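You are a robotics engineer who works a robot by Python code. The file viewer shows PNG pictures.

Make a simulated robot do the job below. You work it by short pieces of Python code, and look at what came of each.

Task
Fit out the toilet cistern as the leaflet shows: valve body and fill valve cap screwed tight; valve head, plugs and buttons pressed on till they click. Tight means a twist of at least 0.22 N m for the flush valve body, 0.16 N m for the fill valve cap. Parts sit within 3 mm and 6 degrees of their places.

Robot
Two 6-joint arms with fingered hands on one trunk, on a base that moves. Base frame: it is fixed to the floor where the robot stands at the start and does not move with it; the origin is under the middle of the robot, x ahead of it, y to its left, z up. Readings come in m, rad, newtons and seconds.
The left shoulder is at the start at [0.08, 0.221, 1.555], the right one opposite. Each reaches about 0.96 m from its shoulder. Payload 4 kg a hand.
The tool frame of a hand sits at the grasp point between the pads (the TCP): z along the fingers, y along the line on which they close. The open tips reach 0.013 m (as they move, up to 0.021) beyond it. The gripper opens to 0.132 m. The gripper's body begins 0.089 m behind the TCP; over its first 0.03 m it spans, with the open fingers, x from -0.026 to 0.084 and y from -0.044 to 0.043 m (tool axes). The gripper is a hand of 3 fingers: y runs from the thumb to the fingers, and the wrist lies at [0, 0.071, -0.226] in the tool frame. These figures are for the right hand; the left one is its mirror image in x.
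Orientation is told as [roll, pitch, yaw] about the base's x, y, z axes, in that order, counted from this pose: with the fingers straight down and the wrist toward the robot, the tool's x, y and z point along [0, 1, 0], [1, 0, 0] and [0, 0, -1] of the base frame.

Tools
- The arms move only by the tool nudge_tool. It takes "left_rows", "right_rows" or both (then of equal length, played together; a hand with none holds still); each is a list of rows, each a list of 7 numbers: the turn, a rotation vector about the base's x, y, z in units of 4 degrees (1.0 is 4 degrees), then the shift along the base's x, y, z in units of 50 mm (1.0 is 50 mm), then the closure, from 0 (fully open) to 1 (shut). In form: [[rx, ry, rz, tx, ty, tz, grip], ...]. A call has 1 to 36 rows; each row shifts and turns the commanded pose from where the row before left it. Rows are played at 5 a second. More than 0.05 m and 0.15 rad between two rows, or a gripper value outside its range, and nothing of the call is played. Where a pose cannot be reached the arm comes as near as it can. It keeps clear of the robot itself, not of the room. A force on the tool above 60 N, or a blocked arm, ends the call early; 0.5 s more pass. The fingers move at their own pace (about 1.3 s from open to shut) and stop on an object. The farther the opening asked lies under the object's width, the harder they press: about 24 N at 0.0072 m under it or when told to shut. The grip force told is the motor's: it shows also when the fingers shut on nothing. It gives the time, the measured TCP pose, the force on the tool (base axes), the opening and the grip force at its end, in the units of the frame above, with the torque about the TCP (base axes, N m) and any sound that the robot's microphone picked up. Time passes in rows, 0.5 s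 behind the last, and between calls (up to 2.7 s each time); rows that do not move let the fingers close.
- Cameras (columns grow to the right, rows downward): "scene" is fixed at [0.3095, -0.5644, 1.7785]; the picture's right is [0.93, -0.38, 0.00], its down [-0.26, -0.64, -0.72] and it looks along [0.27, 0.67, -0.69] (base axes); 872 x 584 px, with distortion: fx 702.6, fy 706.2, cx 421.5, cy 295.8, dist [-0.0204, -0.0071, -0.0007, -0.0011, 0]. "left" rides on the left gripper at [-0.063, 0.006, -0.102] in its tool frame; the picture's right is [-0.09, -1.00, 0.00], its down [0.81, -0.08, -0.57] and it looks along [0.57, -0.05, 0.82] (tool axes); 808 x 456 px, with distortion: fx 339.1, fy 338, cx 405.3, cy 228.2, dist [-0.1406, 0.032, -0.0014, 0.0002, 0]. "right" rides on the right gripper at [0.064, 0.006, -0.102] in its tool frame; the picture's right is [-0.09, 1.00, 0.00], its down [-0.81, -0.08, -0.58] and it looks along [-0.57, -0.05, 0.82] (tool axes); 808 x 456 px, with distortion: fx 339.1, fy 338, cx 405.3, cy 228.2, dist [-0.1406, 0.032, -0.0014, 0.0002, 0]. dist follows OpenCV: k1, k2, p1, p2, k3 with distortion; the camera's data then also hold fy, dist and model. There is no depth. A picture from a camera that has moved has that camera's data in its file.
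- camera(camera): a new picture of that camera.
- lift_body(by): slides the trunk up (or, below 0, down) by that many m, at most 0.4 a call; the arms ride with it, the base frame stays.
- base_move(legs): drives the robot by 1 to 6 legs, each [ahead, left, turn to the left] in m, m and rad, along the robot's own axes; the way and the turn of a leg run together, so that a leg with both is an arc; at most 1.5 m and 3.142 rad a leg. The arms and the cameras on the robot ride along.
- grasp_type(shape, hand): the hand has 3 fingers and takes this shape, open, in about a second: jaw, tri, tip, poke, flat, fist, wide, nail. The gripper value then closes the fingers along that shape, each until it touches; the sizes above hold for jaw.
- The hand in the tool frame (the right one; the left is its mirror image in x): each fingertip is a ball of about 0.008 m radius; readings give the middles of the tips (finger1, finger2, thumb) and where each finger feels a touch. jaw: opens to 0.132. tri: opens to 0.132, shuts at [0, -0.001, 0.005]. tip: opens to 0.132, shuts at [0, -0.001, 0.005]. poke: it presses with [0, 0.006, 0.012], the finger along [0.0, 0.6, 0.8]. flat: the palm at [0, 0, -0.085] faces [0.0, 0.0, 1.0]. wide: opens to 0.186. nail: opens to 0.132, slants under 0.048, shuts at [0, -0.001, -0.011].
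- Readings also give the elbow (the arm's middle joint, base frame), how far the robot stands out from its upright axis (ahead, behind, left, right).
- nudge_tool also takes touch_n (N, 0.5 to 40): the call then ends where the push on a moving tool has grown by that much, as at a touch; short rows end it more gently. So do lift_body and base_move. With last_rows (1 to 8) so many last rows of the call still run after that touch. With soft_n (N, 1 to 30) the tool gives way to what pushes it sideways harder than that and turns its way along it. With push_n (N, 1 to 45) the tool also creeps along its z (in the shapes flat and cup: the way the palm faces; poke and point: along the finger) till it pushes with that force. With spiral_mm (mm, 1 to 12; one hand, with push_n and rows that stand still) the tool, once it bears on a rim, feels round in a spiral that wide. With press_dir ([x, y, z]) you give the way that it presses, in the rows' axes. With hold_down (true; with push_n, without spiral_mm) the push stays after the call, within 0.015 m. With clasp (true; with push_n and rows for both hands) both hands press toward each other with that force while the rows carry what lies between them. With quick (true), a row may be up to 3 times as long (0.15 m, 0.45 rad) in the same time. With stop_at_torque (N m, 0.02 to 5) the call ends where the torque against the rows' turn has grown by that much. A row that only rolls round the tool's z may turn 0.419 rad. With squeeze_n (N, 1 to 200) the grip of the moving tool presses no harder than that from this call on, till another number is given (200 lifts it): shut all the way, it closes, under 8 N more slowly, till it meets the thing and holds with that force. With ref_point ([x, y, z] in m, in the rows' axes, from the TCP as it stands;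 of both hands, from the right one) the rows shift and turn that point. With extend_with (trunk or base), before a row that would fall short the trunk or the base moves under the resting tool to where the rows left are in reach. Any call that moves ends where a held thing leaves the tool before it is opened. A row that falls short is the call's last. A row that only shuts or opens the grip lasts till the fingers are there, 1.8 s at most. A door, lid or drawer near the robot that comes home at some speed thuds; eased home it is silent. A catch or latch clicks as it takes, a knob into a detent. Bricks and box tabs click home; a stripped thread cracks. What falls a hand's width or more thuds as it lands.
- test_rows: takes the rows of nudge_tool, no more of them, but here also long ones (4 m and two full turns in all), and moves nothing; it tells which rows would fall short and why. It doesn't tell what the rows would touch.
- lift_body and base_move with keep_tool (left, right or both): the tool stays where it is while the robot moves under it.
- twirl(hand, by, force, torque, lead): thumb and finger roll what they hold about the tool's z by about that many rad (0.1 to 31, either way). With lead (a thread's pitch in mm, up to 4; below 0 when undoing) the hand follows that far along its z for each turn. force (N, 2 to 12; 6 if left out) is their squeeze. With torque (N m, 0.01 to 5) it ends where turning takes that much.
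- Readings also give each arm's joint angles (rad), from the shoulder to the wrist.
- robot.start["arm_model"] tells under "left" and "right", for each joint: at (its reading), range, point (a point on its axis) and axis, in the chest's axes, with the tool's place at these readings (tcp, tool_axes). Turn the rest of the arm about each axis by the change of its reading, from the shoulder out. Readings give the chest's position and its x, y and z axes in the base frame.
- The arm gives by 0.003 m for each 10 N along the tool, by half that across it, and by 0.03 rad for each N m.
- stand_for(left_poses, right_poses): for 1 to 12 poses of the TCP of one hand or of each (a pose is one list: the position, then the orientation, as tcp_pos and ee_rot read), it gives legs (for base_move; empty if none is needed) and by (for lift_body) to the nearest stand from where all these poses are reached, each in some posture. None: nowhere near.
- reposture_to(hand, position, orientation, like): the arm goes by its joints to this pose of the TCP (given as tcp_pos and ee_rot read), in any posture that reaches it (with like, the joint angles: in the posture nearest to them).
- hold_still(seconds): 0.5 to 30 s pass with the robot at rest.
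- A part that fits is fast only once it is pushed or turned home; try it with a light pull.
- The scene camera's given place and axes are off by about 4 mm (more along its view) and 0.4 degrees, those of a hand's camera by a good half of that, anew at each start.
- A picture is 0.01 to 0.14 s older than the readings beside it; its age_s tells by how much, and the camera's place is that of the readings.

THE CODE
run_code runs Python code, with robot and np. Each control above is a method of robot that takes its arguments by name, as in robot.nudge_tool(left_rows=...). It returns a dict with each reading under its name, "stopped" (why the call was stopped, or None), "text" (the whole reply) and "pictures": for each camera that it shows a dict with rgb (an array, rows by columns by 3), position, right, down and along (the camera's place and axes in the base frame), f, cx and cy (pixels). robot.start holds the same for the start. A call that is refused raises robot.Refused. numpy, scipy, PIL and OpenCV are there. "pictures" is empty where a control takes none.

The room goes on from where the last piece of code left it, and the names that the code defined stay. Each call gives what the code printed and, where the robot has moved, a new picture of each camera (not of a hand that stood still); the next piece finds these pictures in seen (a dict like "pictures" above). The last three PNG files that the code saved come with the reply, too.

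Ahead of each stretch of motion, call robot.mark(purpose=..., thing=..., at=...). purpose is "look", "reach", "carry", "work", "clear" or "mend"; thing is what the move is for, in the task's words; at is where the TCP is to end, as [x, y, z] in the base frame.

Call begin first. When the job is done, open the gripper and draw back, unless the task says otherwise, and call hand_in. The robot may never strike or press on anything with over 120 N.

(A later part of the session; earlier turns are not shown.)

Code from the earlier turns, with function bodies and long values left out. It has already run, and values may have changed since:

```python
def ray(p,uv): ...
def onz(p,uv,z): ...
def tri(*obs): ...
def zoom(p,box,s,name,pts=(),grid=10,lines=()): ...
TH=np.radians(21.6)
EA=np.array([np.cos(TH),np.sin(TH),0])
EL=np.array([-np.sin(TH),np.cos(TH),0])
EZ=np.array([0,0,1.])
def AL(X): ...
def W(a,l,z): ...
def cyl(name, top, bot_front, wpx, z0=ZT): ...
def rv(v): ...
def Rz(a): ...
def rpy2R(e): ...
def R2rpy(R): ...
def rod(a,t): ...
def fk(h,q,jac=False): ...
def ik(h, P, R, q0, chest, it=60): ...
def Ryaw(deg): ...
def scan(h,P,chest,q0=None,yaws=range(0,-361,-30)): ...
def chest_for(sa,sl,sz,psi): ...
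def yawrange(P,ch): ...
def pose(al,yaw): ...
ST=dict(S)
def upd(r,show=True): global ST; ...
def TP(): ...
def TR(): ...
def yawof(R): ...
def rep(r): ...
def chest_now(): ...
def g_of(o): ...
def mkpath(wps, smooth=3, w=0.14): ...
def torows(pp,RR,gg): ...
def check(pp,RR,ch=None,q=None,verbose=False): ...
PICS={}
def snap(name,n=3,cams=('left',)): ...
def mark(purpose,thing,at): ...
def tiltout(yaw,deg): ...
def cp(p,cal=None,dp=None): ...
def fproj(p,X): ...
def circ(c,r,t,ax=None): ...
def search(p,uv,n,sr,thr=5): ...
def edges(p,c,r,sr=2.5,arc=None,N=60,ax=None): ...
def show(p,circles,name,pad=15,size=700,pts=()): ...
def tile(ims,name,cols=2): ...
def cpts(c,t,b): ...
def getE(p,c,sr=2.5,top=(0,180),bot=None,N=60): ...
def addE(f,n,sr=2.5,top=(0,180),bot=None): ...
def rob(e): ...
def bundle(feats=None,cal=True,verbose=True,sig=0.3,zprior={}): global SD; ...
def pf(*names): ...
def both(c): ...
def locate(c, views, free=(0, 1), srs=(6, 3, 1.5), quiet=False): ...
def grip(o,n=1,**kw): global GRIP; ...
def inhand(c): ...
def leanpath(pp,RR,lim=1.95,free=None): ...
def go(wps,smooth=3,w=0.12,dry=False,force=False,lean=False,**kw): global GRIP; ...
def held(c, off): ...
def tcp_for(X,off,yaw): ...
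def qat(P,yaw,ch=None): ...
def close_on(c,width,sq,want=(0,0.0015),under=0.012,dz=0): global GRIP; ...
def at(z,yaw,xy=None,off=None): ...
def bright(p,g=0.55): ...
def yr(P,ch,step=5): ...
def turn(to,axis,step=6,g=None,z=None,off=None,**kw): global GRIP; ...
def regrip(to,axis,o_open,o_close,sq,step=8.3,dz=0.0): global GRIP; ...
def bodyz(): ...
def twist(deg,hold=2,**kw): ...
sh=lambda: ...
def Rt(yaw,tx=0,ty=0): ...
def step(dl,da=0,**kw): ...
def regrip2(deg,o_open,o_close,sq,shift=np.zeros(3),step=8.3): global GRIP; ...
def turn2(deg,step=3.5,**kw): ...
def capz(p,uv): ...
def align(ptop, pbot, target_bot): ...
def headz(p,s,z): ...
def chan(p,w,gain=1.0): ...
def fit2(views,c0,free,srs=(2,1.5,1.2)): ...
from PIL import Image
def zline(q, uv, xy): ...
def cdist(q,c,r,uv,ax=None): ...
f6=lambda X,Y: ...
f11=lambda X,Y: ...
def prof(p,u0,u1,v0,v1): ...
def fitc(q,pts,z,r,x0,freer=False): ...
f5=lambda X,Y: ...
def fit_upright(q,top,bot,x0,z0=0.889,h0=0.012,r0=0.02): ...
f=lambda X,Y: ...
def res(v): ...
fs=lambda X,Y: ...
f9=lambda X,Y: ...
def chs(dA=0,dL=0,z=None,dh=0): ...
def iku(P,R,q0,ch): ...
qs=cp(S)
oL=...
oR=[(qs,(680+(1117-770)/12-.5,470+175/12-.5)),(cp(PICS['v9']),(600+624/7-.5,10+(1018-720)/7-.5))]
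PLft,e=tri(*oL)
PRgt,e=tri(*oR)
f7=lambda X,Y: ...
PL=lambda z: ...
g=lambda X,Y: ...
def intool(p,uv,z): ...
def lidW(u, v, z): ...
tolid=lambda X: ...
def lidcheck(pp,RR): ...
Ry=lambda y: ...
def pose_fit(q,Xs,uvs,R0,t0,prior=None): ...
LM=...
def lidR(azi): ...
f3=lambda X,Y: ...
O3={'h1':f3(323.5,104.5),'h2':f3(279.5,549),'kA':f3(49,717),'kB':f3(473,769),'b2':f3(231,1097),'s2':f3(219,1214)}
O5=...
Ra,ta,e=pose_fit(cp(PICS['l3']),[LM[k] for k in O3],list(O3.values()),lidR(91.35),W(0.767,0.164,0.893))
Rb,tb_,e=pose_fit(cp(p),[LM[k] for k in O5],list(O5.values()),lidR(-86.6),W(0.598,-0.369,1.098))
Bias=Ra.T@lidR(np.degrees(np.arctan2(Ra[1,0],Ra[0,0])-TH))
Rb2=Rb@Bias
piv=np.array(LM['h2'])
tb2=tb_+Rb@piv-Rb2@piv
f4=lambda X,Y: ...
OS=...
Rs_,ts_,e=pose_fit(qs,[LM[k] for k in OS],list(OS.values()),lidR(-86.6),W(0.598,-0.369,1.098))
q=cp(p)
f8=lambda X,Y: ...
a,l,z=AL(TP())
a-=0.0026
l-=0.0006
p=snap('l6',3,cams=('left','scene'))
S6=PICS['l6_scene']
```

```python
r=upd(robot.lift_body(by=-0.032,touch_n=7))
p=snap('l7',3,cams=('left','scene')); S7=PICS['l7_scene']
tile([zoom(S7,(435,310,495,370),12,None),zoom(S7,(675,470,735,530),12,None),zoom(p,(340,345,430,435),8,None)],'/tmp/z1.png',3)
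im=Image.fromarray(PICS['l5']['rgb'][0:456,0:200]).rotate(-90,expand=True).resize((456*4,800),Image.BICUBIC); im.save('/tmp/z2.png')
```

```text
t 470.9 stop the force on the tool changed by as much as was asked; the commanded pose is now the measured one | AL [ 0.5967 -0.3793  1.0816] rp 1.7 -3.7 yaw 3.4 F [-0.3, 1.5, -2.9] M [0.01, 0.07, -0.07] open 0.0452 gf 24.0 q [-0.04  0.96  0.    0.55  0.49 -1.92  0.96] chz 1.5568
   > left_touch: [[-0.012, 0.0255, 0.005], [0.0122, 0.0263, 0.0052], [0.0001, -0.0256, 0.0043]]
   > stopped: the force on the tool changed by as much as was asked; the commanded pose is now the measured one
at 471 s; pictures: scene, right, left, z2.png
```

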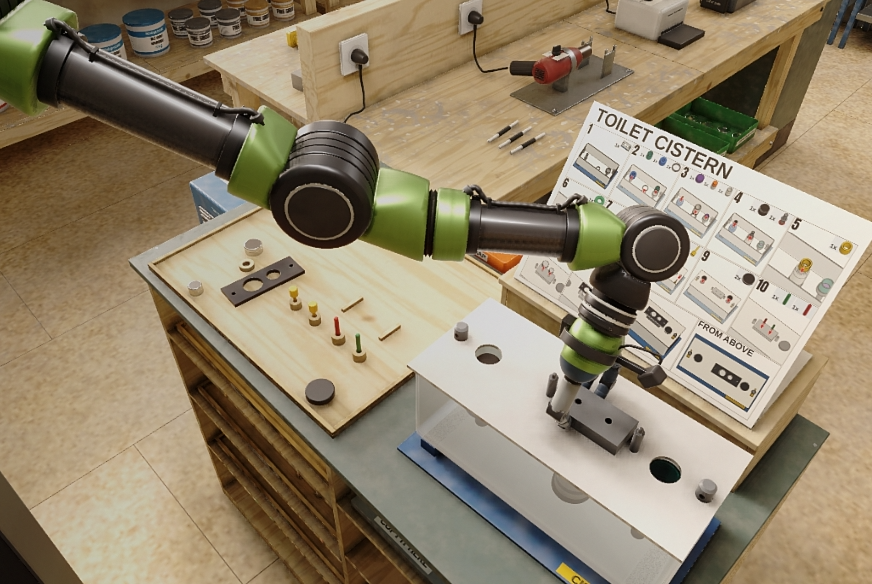

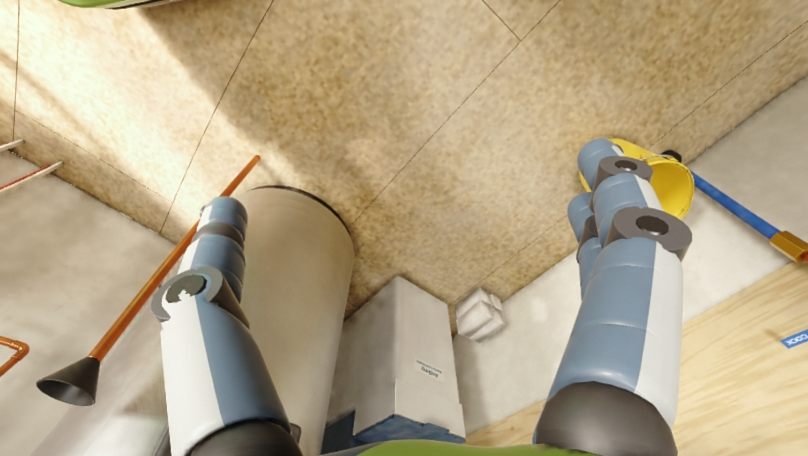

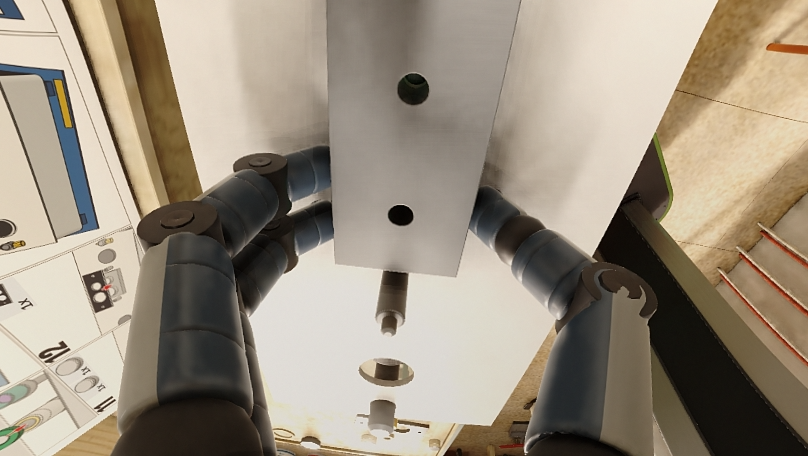

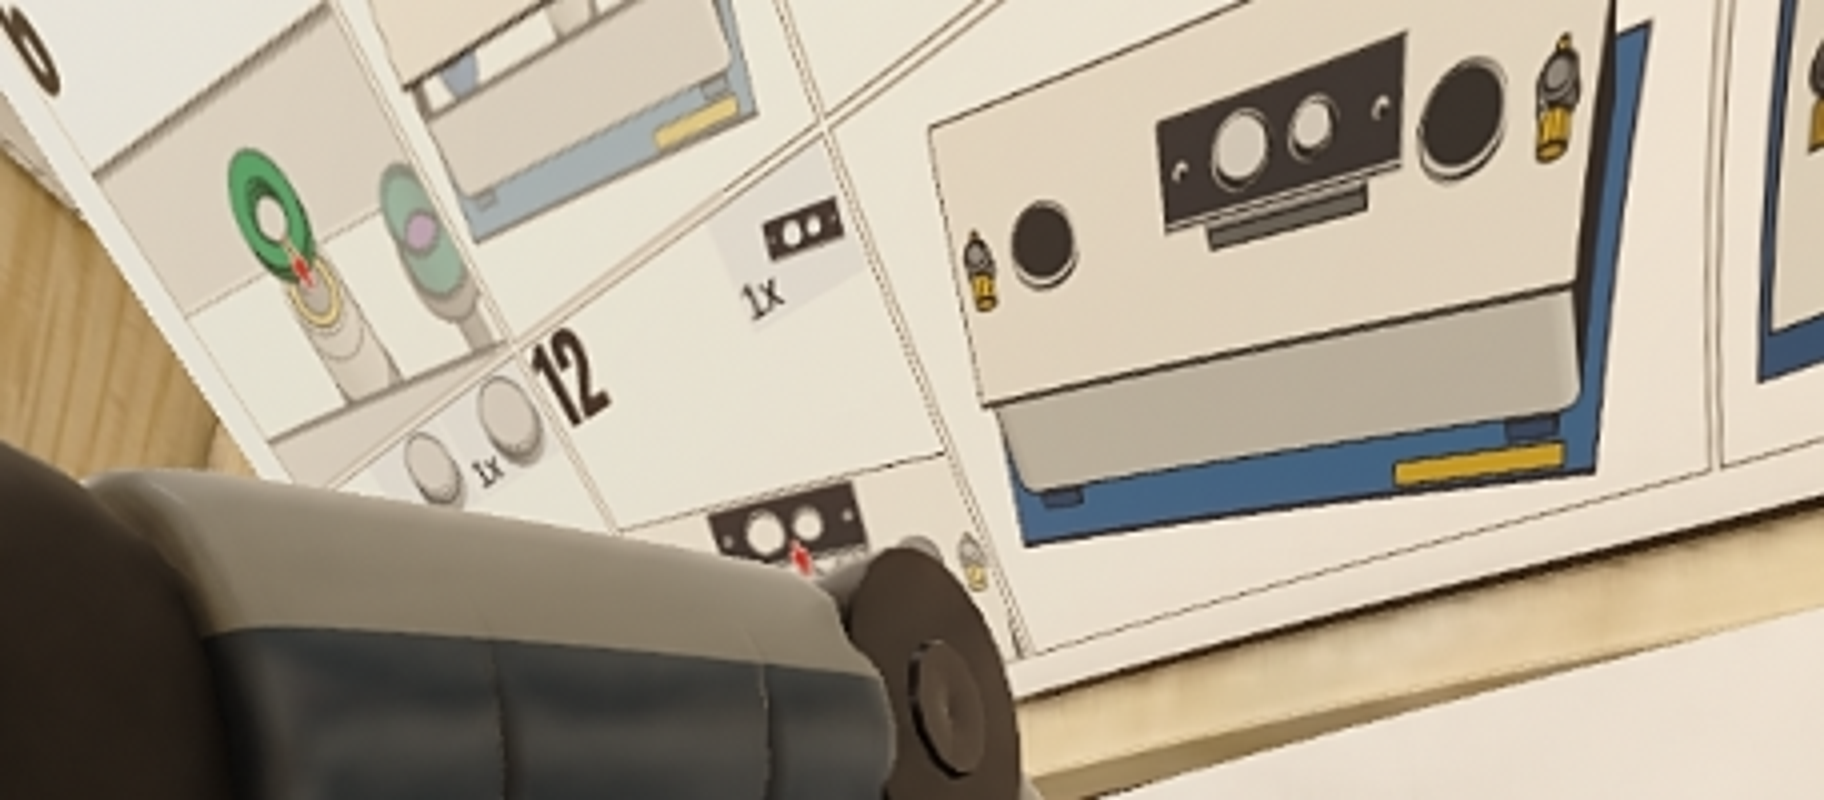

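View /tmp/z1.png

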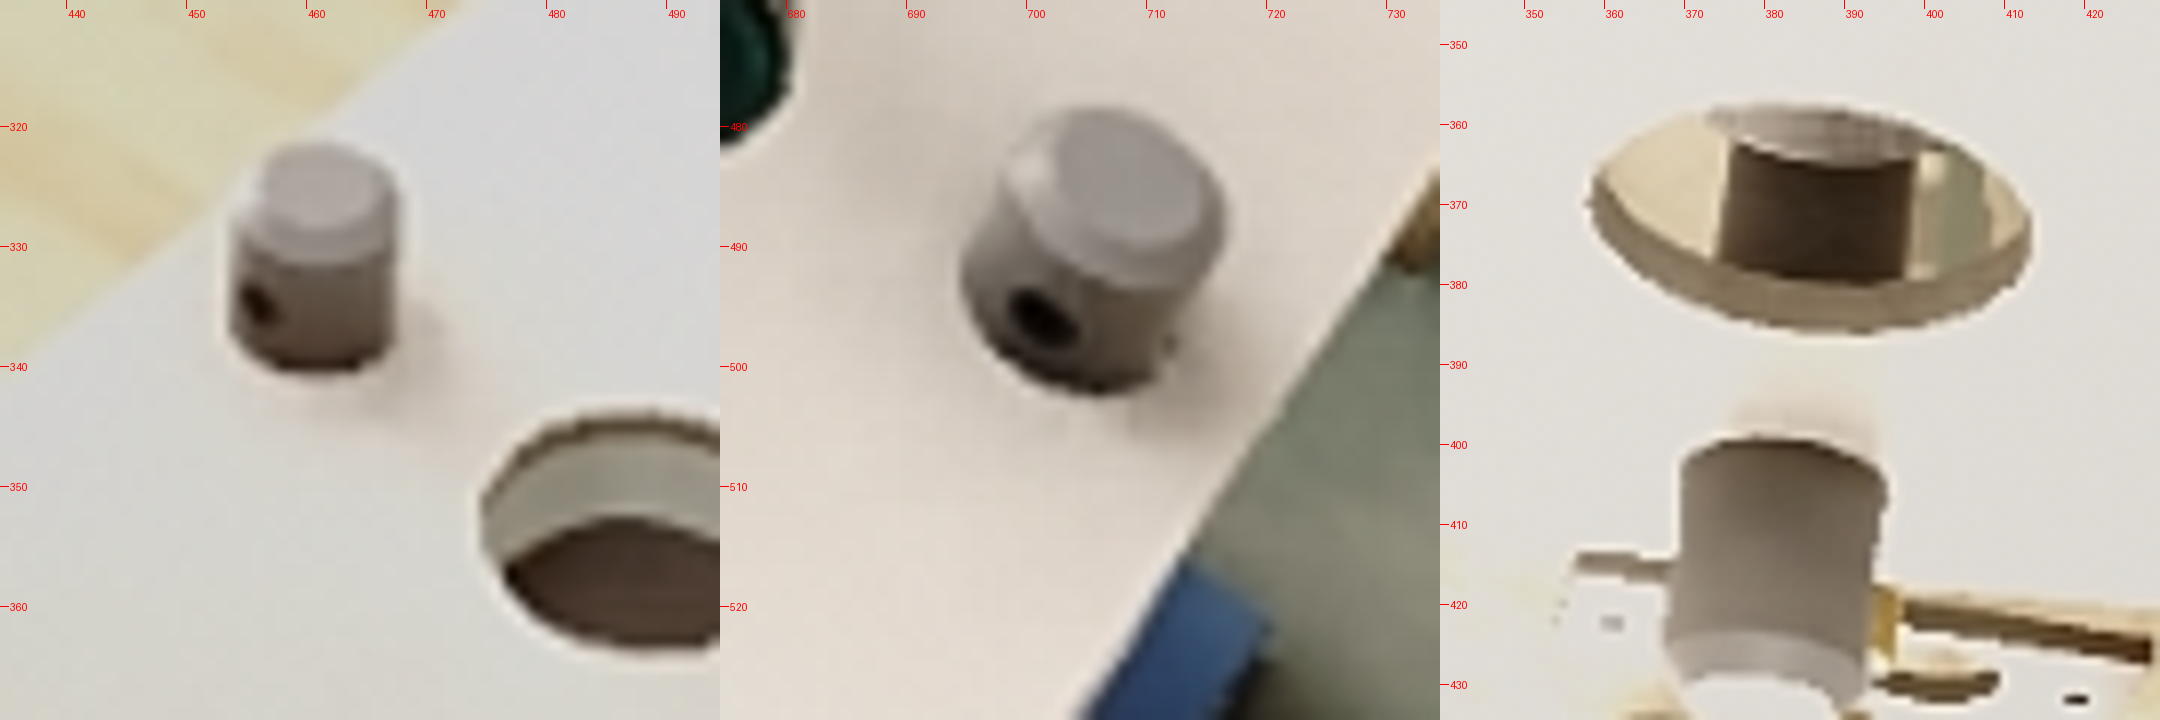

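```python
a,l,z=AL(TP())
mark('clear','lid',W(a-0.01,l+0.03,1.135))
GRIP=g_of(0.064); upd(robot.nudge_tool(left_rows=[[0,0,0,0,0,0,GRIP]]))
go([(W(a,l,z+0.022),None,None,0.012),(W(a,l,1.128),Rt(25,-2,0),None,0.02)],smooth=1,w=0.14)
p=snap('l8',4,cams=('left','scene')); S8=PICS['l8_scene']
tile([zoom(S8,(435,310,495,370),12,None),zoom(S8,(675,470,735,530),12,None)],'/tmp/z1.png',2)
tile([zoom(PICS['h3'],(0,160,135,265),7,None),zoom(PICS['r2'],(560,0,740,120),5.3,None),zoom(PICS['l4'],(10,160,115,240),9,None),zoom(PICS['h2'],(0,160,130,260),7,None)],'/tmp/z2.png',2)
```

```text
t 472.1 stop None | AL [ 0.5965 -0.3792  1.0815] rp 1.6 -3.7 yaw 3.4 F [0.0, -0.3, 1.5] M [-0.04, 0.0, 0.0] open 0.0634 gf 0.1 q [-0.04  0.96  0.    0.55  0.49 -1.92  0.96] chz 1.556
   > left_mean force: [0.24, 0.32, -0.23]
   > left_touch: [-, -, [-0.0052, -0.0445, 0.0136]]
   > left joints allow a turn about the tool's z of: [0.175, -1.92]
rows 5 bad [] qmin [-0.04  0.84  0.    0.51  0.49 -1.98  0.95] qmax [-0.01  0.98  0.    0.89  0.66 -1.9   1.4 ] elbow zmin 1.336
t 474.4 stop None | AL [ 0.5977 -0.3805  1.1289] rp 0.1 -2.0 yaw 24.9 F [0.5, 0.5, -0.7] M [-0.01, 0.01, -0.01] open 0.0643 gf 0.0 q [-0.01  0.84  0.    0.9   0.66 -1.92  1.4 ] chz 1.556
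   > left joints allow a turn about the tool's z of: [0.175, -1.571]
at 474 s; pictures: scene, left, z1.png, z2.png
```

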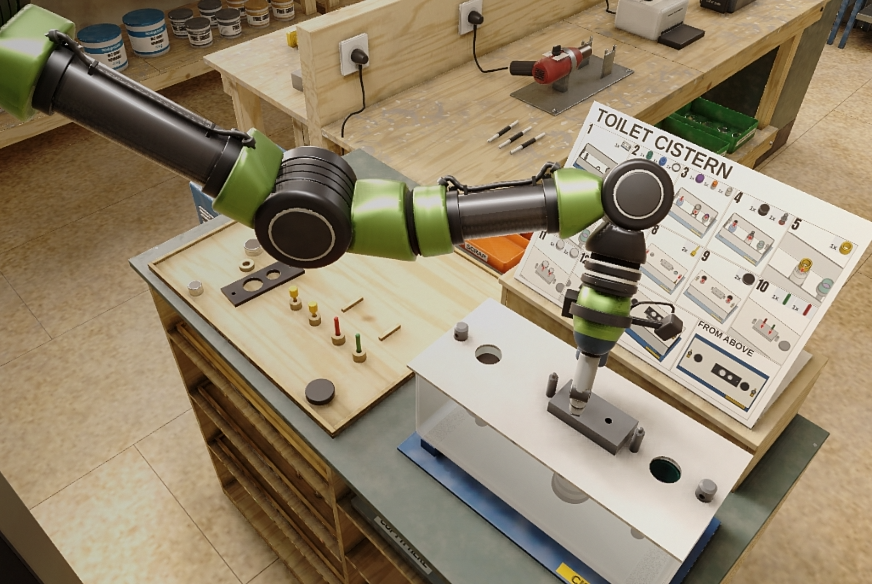

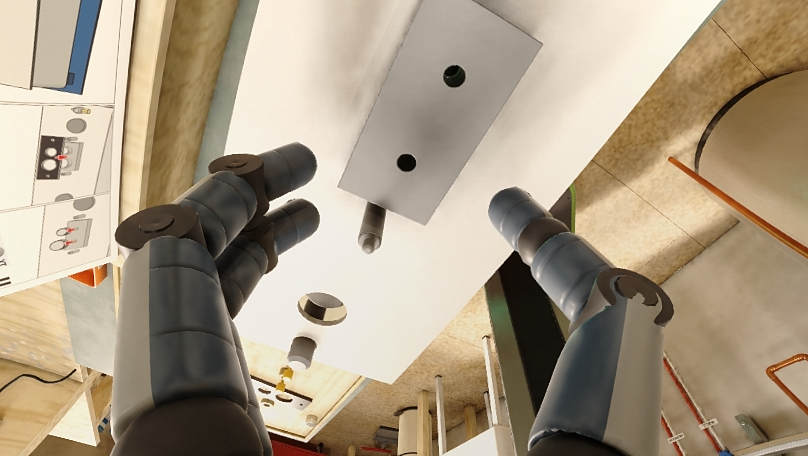

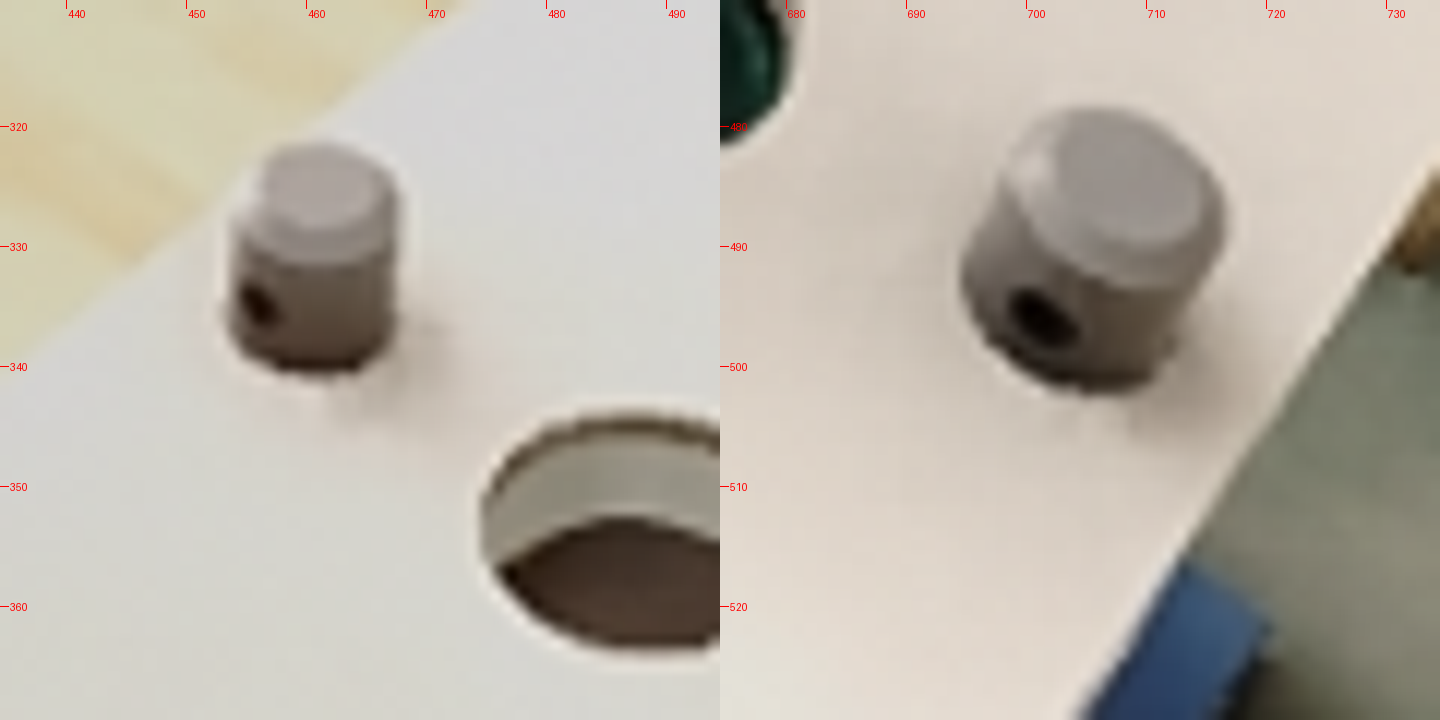

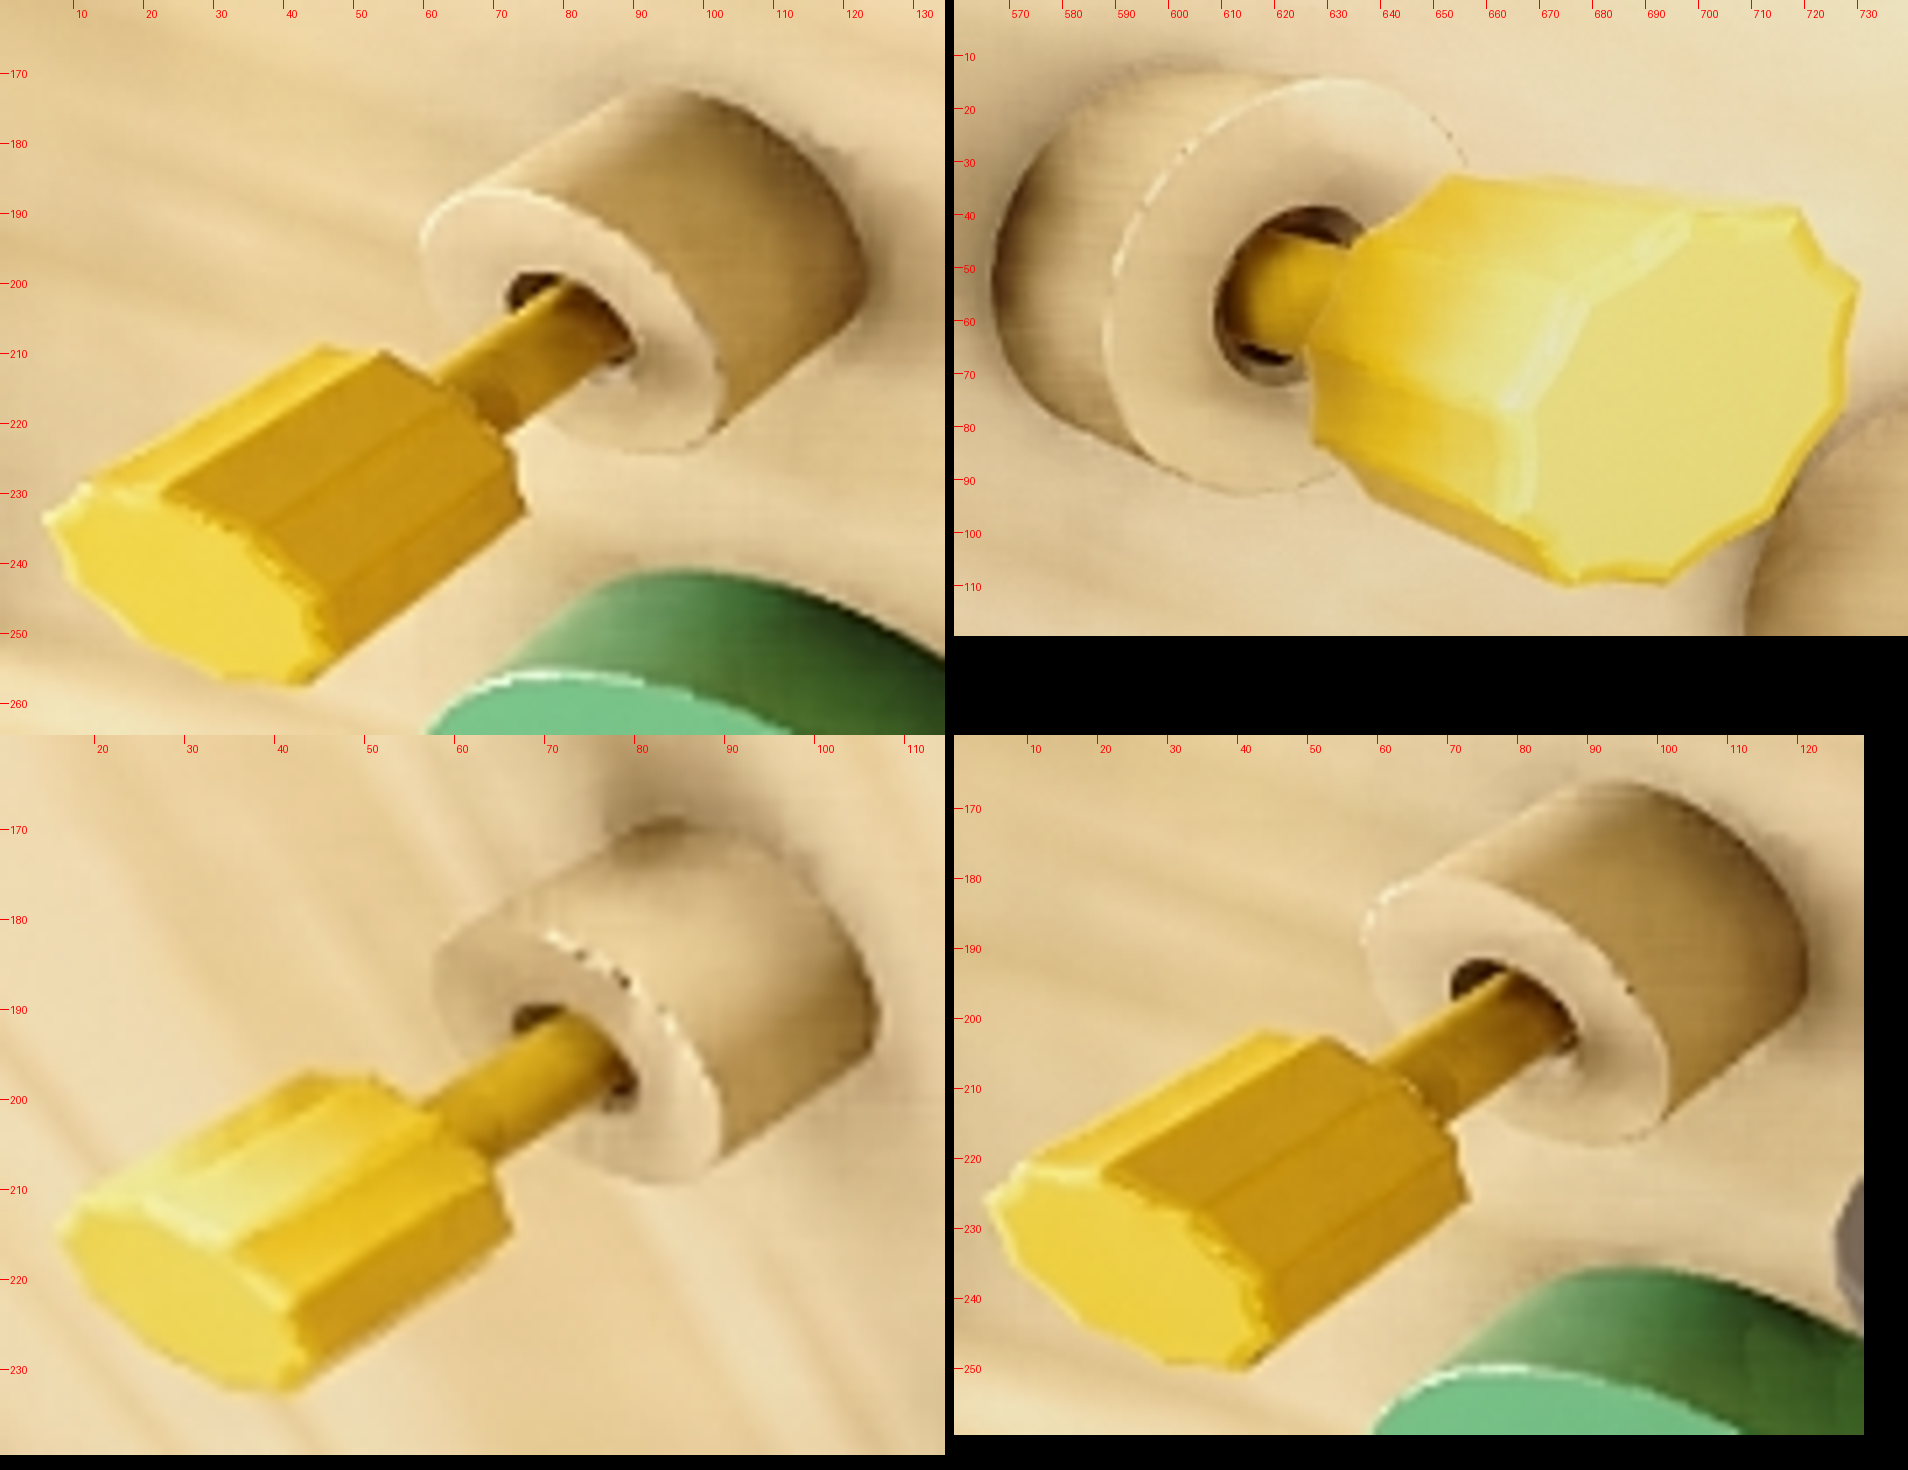

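```python
pR,e=tri((cp(PICS['r2']),(698.0,74.4)),(cp(PICS['l4']),(29.3,222.3)),(qs,f7(195,828))); print('pinR top',AL(pR),e)
pL,e=tri((cp(PICS['h3']),(25.9,243.1)),(cp(PICS['h2']),(24.6,235.4)),(qs,f7(60,722))); print('pinL top',AL(pL),e)
hR=onz(cp(PICS['r2']),(560+(1297-954)/5.3-.5,295/5.3-.5),0.903); print('holder R',AL(hR), AL(onz(cp(PICS['l4']),(10+575/9-.5,160+(1057-735)/9-.5),.903)))
hL=onz(cp(PICS['h3']),(571/7-.5,160+318/7-.5),0.903); print('holder L',AL(hL))
q=cp(PICS['h3']); 
a_=onz(q,(92/7-.5,160+487/7-.5),pL[2]-.0008); print('head edge foot z',zline(q,(325/7-.5,160+345/7-.5),a_),np.linalg.norm(a_[:2]-pL[:2]))
a_=onz(q,(305/7-.5,160+686/7-.5),pL[2]-.0008); print('head edge foot z',zline(q,(527/7-.5,160+510/7-.5),a_),np.linalg.norm(a_[:2]-pL[:2]))
D=np.linalg.norm(pL-[0,0,0.02]-q['position']); print('shaft d',np.arccos(ray(q,(500/7-.5,160+328/7-.5))@ray(q,(560/7-.5,160+393/7-.5)))*D*1e3)
# cross-holes from the fixed camera: on the post's front face
UA=W(1,0,0)-W(0,0,0); CA=Rz(np.radians(3.35))@UA; CL=Rz(np.radians(3.35))@EL
PLp=W(0.5866,-0.1851,1.0845); PRp=W(0.6087,-0.5536,1.085)
def oncyl(q,uv,c,r):
    d=ray(q,uv); o=np.array(q['position']); f=o[:2]-c[:2]; A_=d[:2]@d[:2]; B_=f@d[:2]; t=(-B_-np.sqrt(B_**2-A_*(f@f-r*r)))/A_; return o+t*d
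for nm,uv,c,top in (('L',(435+259/12-.5,310+303/12-.5),PLp,oL[0][1]),('R',(675+(1043-720)/12-.5,470+317/12-.5),PRp,oR[0][1])):
    c=onz(qs,top,1.0848); X=oncyl(qs,uv,c,0.0096); d=X-c; print(nm,AL(X),'az',np.degrees(np.arctan2(-d@EL,-d@EA)))
for nm,uv,c,top in (('L',(435+318/12-.5,310+379/12-.5),PLp,oL[0][1]),('R',(675+(1055-720)/12-.5,470+388/12-.5),PRp,oR[0][1])):
    c=onz(qs,top,1.0848); X=oncyl(qs,uv,c,0.0106); print(nm,'lid top',AL(X))
```

```text
pinR top [0.5481 0.1283 0.9338] [array([ 0.9, -1.2]), array([-0.9, -0.2]), array([0.1, 0.2])]
pinL top [0.5469 0.1827 0.9334] [array([-0.9, -0.5]), array([-1.8,  0.7]), array([0.2, 0.4])]
holder R [0.5475 0.1279 0.903 ] [0.5476 0.1276 0.903 ]
holder L [0.5466 0.1827 0.903 ]
head edge foot z 0.9172240075266495 0.0065011658961451144
head edge foot z 0.9144059994609662 0.008822653272435168
shaft d 5.346650063423475
L [ 0.5765 -0.186   1.0728] az 4.215316914111975
R [ 0.5988 -0.554   1.0717] az 4.432640342062429
L lid top [ 0.5792 -0.1934  1.0637]
R lid top [ 0.5988 -0.5578  1.0636]
at 474 s; pictures: none, as the robot has not moved
```

```python
mark('reach','pin',W(0.547,0.183,0.925))
r=upd(robot.grasp_type(shape='tip',hand='left')); GRIP=0.0
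print(ST['left_fingertips'])
p=snap('n0',2,cams=('left','scene'))
```

```text
t 475.3 stop None | AL [ 0.5977 -0.3805  1.1286] rp 0.1 -2.0 yaw 24.9 F [0.5, 0.2, 0.9] M [0.02, -0.03, 0.03] open 0.131 gf 0.1 q [-0.01  0.84  0.    0.9   0.66 -1.92  1.4 ] chz 1.556
[[-0.0119, 0.074, 0.0052], [0.0119, 0.073, 0.0041], [-0.0001, -0.0741, 0.0047]]
at 475 s; pictures: scene, left
```

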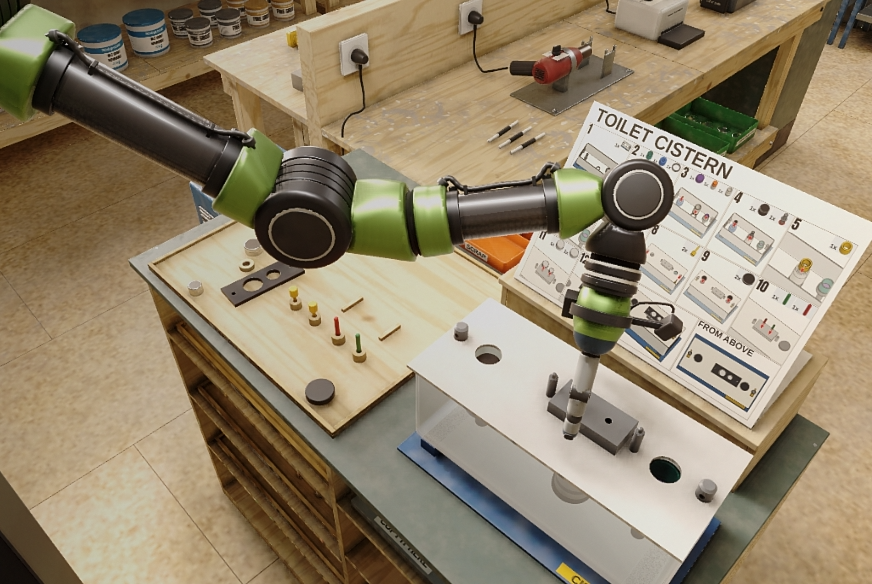

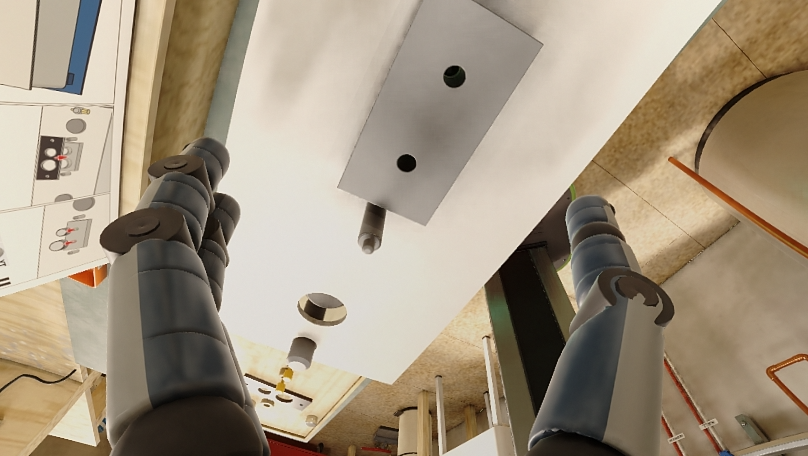

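```python
go([(W(0.595,-0.30,1.14),55,g_of(0.09),0.035),(W(0.59,-0.12,1.125),85,g_of(0.04),0.04),(W(0.59,0.0,1.08),100,g_of(0.022),0.035)],lean=True,w=0.13)
print(ST['left_fingertips'])
p=snap('n1',2,cams=('left','scene'))
```

```text
rows 15 bad [] qmin [-0.01  0.06  0.    0.88  0.66 -1.92  1.4 ] qmax [ 0.68  0.85  0.    1.98  0.73 -1.76  2.14] elbow zmin 1.185
t 479.5 stop None | AL [0.5899 0.0015 1.0792] rp -0.1 -0.1 yaw 99.9 F [0.3, 0.8, -0.2] M [0.05, 0.01, -0.03] open 0.0221 gf 0.0 q [ 0.68  0.06  0.    1.98  0.68 -1.76  2.08] chz 1.557
   > left joints allow a turn about the tool's z of: [0.349, -0.873]
[[-0.0127, 0.0193, 0.0048], [0.0117, 0.0194, 0.0052], [0.0007, -0.0203, 0.0039]]
at 479 s; pictures: scene, left
```

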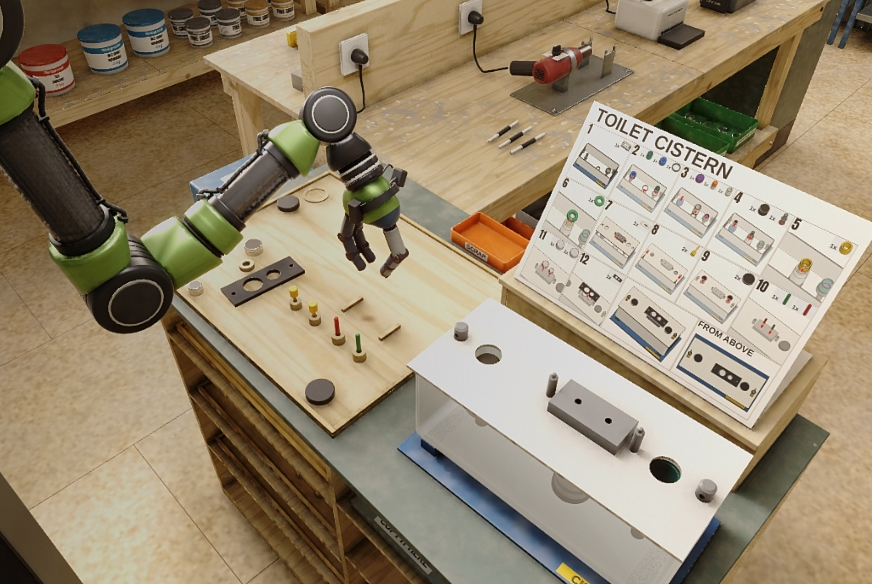

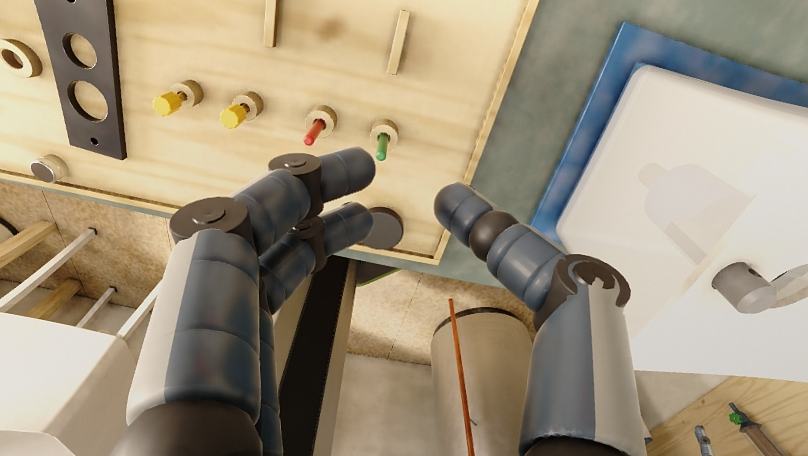

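```python
p=PICS['n1']; q=cp(p)
def onplane_tool(p,uv,x):
    q=cp(p); o=p['R'].T@(np.array(q['position'])-p['tcp']); d=p['R'].T@ray(q,uv); return o+d*(x-o[0])/d[0]
zoom(p,(130,130,650,456),3,'/tmp/z1.png',grid=20)
for nm,uv,x in (('th tip',(460,207),0),('th joint',(492,235),0),('th mid',(530,268),0),('th knuckle face',(590,272),-0.009),('f1 tip',(352,170),-.012),('f1 dip face',(295,163),-.021),('f1 pip face',(210,216),-.022)):
    print(nm,(onplane_tool(p,uv,x)*1e3).round(1))
def pinR(d,n,theta,phi=24):
    # tool axes for a pin along d, pinch line n (thumb to finger 2)
    th,ph=np.radians([theta,phi]); d=np.array(d)/np.linalg.norm(d); n=np.array(n)-d*np.dot(n,d); n/=np.linalg.norm(n)
    nt=np.array([np.sin(ph),np.cos(ph),0]); mt=np.array([np.cos(ph),-np.sin(ph),0]); dt=np.cos(th)*EZ-np.sin(th)*mt
    return np.c_[d,n,np.cross(d,n)]@np.c_[dt,nt,np.cross(dt,nt)].T
PP=np.array([0.006,0.0,0.0045]); ch=chest_now()
azi=lambda a:Rz(np.radians(a))@EA
for th in (30,40):
    print('theta',th)
    for psi in range(60,241,20):
        R=pinR(-EZ,azi(psi),th); o=[]
        for z in (0.927,0.98):
            q_,ok=iku(W(0.547,0.183,z)-R@PP,R,np.array(ST['left_joint angles']),ch); o.append((ok,q_.round(2).tolist()))
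        print(psi,o)
    R=pinR(CA,CL,th)
    for P_ in (PLp,PRp):
        for back in (0.06,0.021):
            X=np.r_[P_[:2],1.073]-back*CA; print(iku(X-R@PP,R,np.array([0,0.3,0,1.4,1.2,-1.3,2.0]),ch))
```

```text
th tip [  0.  -20.5   2.1]
th joint [  0.  -29.  -14.3]
th mid [  0.  -37.4 -29.9]
th knuckle face [ -9.  -48.  -40.8]
f1 tip [-12.   18.7   1.1]
f1 dip face [-21.   32.9 -15.4]
f1 pip face [-22.   43.1 -45.9]
theta 30
60 [(True, [0.89, 0.43, 0.0, 0.88, 0.15, -2.31, 0.75]), (True, [0.89, 0.38, 0.0, 1.12, 0.19, -2.5, 0.8])]
80 [(True, [1.0, 0.45, 0.0, 0.84, 0.41, -2.23, 1.04]), (True, [1.0, 0.4, 0.0, 1.09, 0.48, -2.41, 1.15])]
100 [(True, [1.1, 0.42, 0.0, 0.89, 0.62, -2.13, 1.3]), (True, [1.1, 0.37, 0.0, 1.13, 0.71, -2.28, 1.44])]
120 [(True, [1.2, 0.35, 0.0, 1.01, 0.79, -2.01, 1.54]), (True, [1.2, 0.31, 0.0, 1.23, 0.86, -2.13, 1.69])]
140 [(True, [1.3, 0.24, 0.0, 1.17, 0.91, -1.85, 1.75]), (True, [1.3, 0.21, 0.0, 1.36, 0.96, -1.95, 1.9])]
160 [(True, [1.38, 0.11, 0.0, 1.33, 0.99, -1.65, 1.94]), (True, [1.37, 0.09, 0.0, 1.52, 1.0, -1.74, 2.08])]
180 [(True, [1.43, -0.03, 0.0, 1.5, 1.01, -1.41, 2.12]), (True, [1.43, -0.05, 0.0, 1.67, 1.0, -1.5, 2.25])]
200 [(True, [1.44, -0.17, 0.0, 1.64, 0.99, -1.13, 2.31]), (True, [1.44, -0.19, 0.0, 1.81, 0.94, -1.22, 2.44])]
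220 [(True, [1.38, -0.31, 0.0, 1.76, 0.88, -0.79, 2.58]), (True, [1.38, -0.33, 0.0, 1.93, 0.78, -0.89, 2.73])]
240 [(True, [1.22, -0.41, 0.0, 1.83, 0.39, -0.45, 3.25]), (True, [1.22, -0.44, 0.0, 2.0, 0.3, -0.59, 3.35])]
(array([-0.2502, -0.2506,  0.    ,  2.0265, -0.2606, -0.8947,  1.9604]), True)
(array([-0.1367, -0.1961,  0.    ,  1.9791, -0.147 , -0.8798,  1.8182]), True)
(array([-0.5195,  0.9787,  0.    ,  0.2112, -0.9022, -0.5279,  2.8067]), False)
(array([-0.459 ,  1.0767,  0.    ,  0.0349, -0.9587, -0.4048,  2.8477]), False)
theta 40
60 [(True, [0.86, 0.64, 0.0, 0.42, 0.11, -2.2, 0.81]), (True, [0.86, 0.49, 0.0, 0.86, 0.15, -2.48, 0.87])]
80 [(False, [0.98, 0.78, 0.0, 0.16, 0.34, -2.03, 1.0]), (True, [0.98, 0.53, 0.0, 0.79, 0.45, -2.39, 1.19])]
100 [(True, [1.09, 0.69, 0.0, 0.33, 0.57, -2.02, 1.23]), (True, [1.09, 0.51, 0.0, 0.84, 0.7, -2.28, 1.46])]
120 [(True, [1.21, 0.52, 0.0, 0.64, 0.8, -2.0, 1.51]), (True, [1.21, 0.42, 0.0, 0.97, 0.89, -2.15, 1.71])]
140 [(True, [1.32, 0.37, 0.0, 0.89, 0.97, -1.89, 1.75]), (True, [1.32, 0.31, 0.0, 1.15, 1.03, -1.99, 1.92])]
160 [(True, [1.41, 0.21, 0.0, 1.12, 1.08, -1.72, 1.94]), (True, [1.41, 0.17, 0.0, 1.34, 1.11, -1.79, 2.1])]
180 [(True, [1.49, 0.04, 0.0, 1.33, 1.14, -1.49, 2.1]), (True, [1.49, 0.01, 0.0, 1.53, 1.14, -1.56, 2.24])]
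200 [(True, [1.53, -0.13, 0.0, 1.52, 1.17, -1.22, 2.23]), (True, [1.53, -0.16, 0.0, 1.7, 1.12, -1.28, 2.38])]
220 [(True, [1.5, -0.29, 0.0, 1.66, 1.17, -0.87, 2.38]), (True, [1.5, -0.32, 0.0, 1.84, 1.06, -0.93, 2.55])]
240 [(True, [1.35, -0.43, 0.0, 1.75, 1.03, -0.41, 2.69]), (True, [1.34, -0.47, 0.0, 1.94, 0.79, -0.5, 2.95])]
(array([-0.1673, -0.2007,  0.    ,  2.0695, -0.0462, -1.0667,  1.8773]), True)
(array([-0.065 , -0.14  ,  0.    ,  2.0134,  0.0378, -1.0708,  1.7659]), True)
(array([-0.4775,  0.8961,  0.    ,  0.4697, -0.4431, -0.6448,  2.4388]), True)
(array([-0.4192,  0.9944,  0.    ,  0.2759, -0.4335, -0.5302,  2.4117]), False)
at 479 s; pictures: z1.png
```

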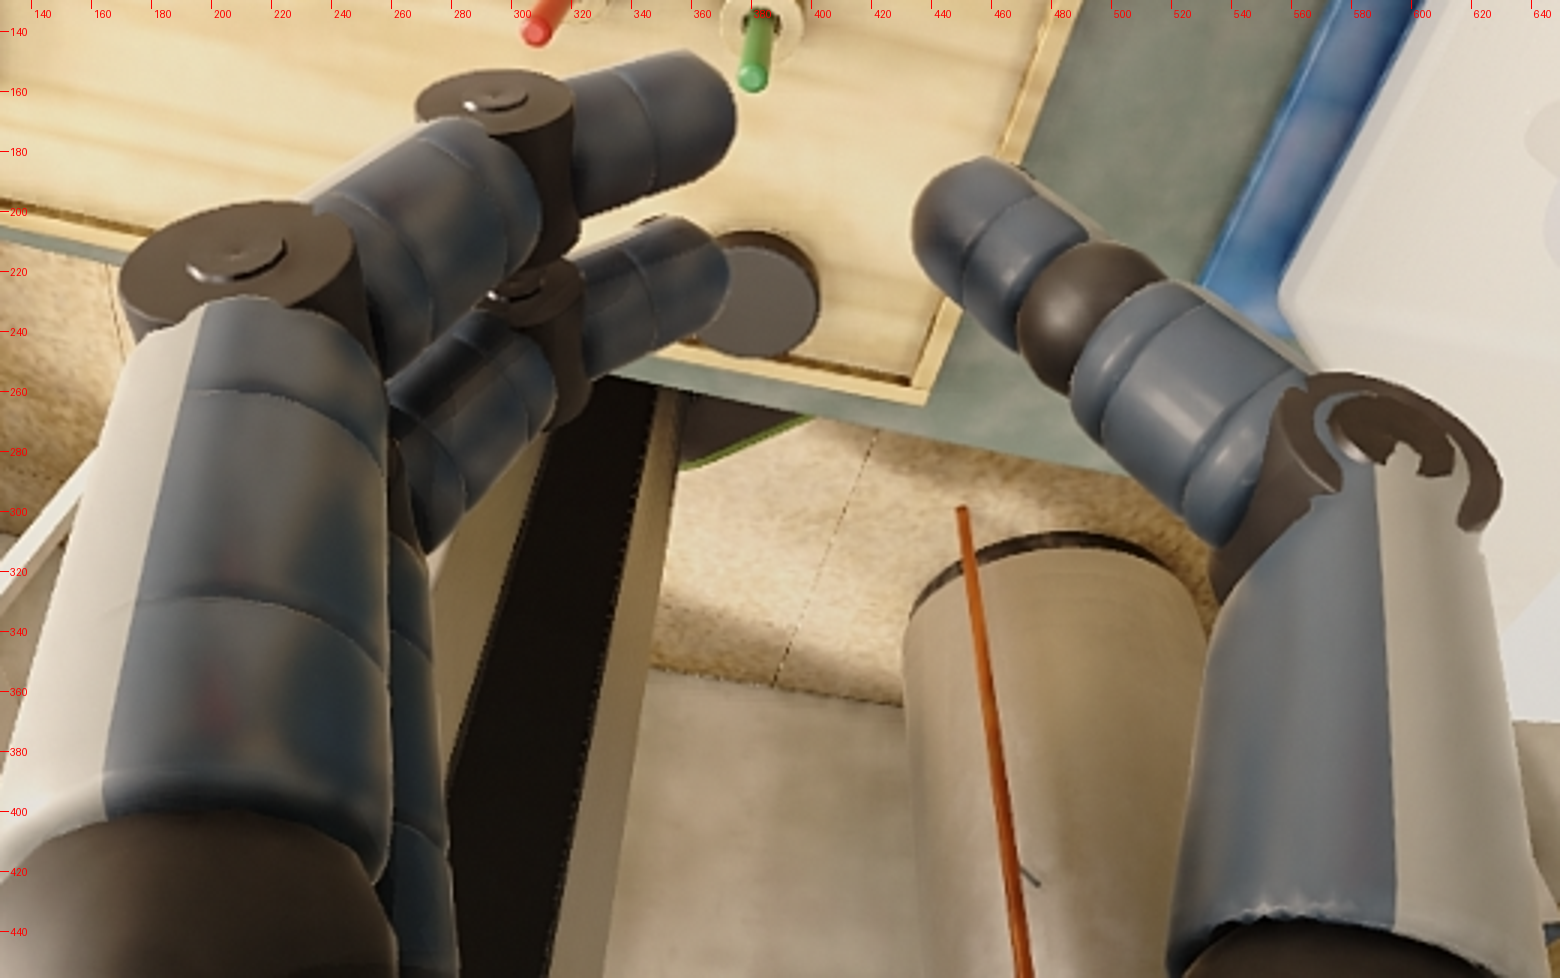

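```python
THP=35
RKp=pinR(-EZ,azi(150),THP); RPp=pinR(CA,CL,THP)
UPt=RPp.T@EZ; Dt=RPp.T@CA; Nt=RPp.T@CL; print(UPt,Dt,Nt)
PIN_T=PP-0.0012*UPt          # the pin's axis point in the tool frame
pinL=W(0.5468,0.1827,0.9268)
T=pinL-RKp@PIN_T
mark('reach','pin',T)
go([(T+[0,0,0.075],RKp,g_of(0.028),0.035),(T+[0,0,0.04],RKp,None,0.015)],w=0.13)
p=snap('n2',3,cams=('left','scene'))
```

```text
[-0.7483  0.3332 -0.5736] [-0.524   0.2333  0.8192] [ 0.4067  0.9135 -0.    ]
rows 11 bad [] qmin [ 0.68  0.05  0.    1.29  0.68 -1.89  1.97] qmax [ 1.36  0.2   0.    1.97  1.05 -1.76  2.07] elbow zmin 1.185
t 482.0 stop None | AL [0.553  0.189  0.9678] rp 32.7 13.3 yaw 129.9 F [0.3, -0.4, 0.2] M [0.01, -0.02, 0.01] open 0.0259 gf 0.0 q [ 1.36  0.2   0.    1.31  1.03 -1.86  1.97] chz 1.5564
   > left joints allow a turn about the tool's z of: [0.175, -1.047]
at 482 s; pictures: scene, left
```

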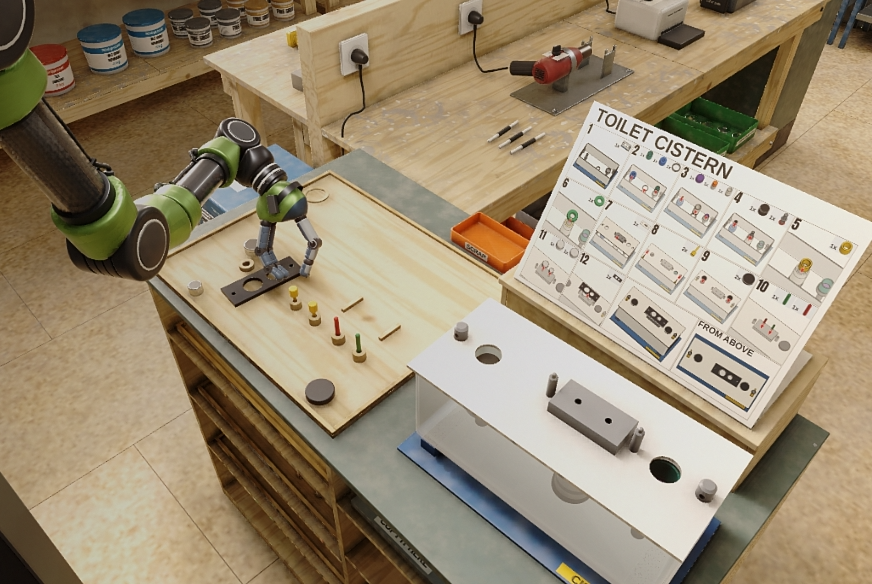

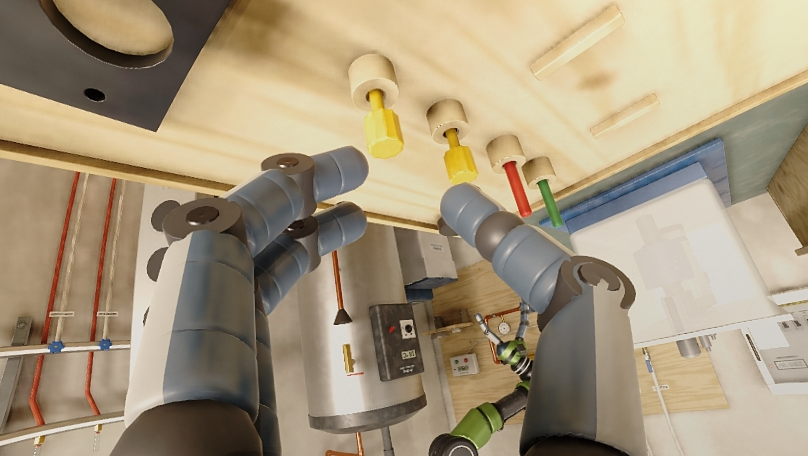

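```python
cpin=np.r_[pinL[:2],0.9335,0.00775,0.0175]
show(p,both(cpin)+[np.r_[cpin[:2],0.903,0.004],np.r_[cpin[:2],0.903,0.0105]],'/tmp/z1.png',size=900)
print(ST['left_fingertips'])
```

```text
[[-0.0119, 0.0208, 0.0053], [0.0124, 0.021, 0.0045], [0.0006, -0.0233, 0.0044]]
at 482 s; pictures: z1.png
```

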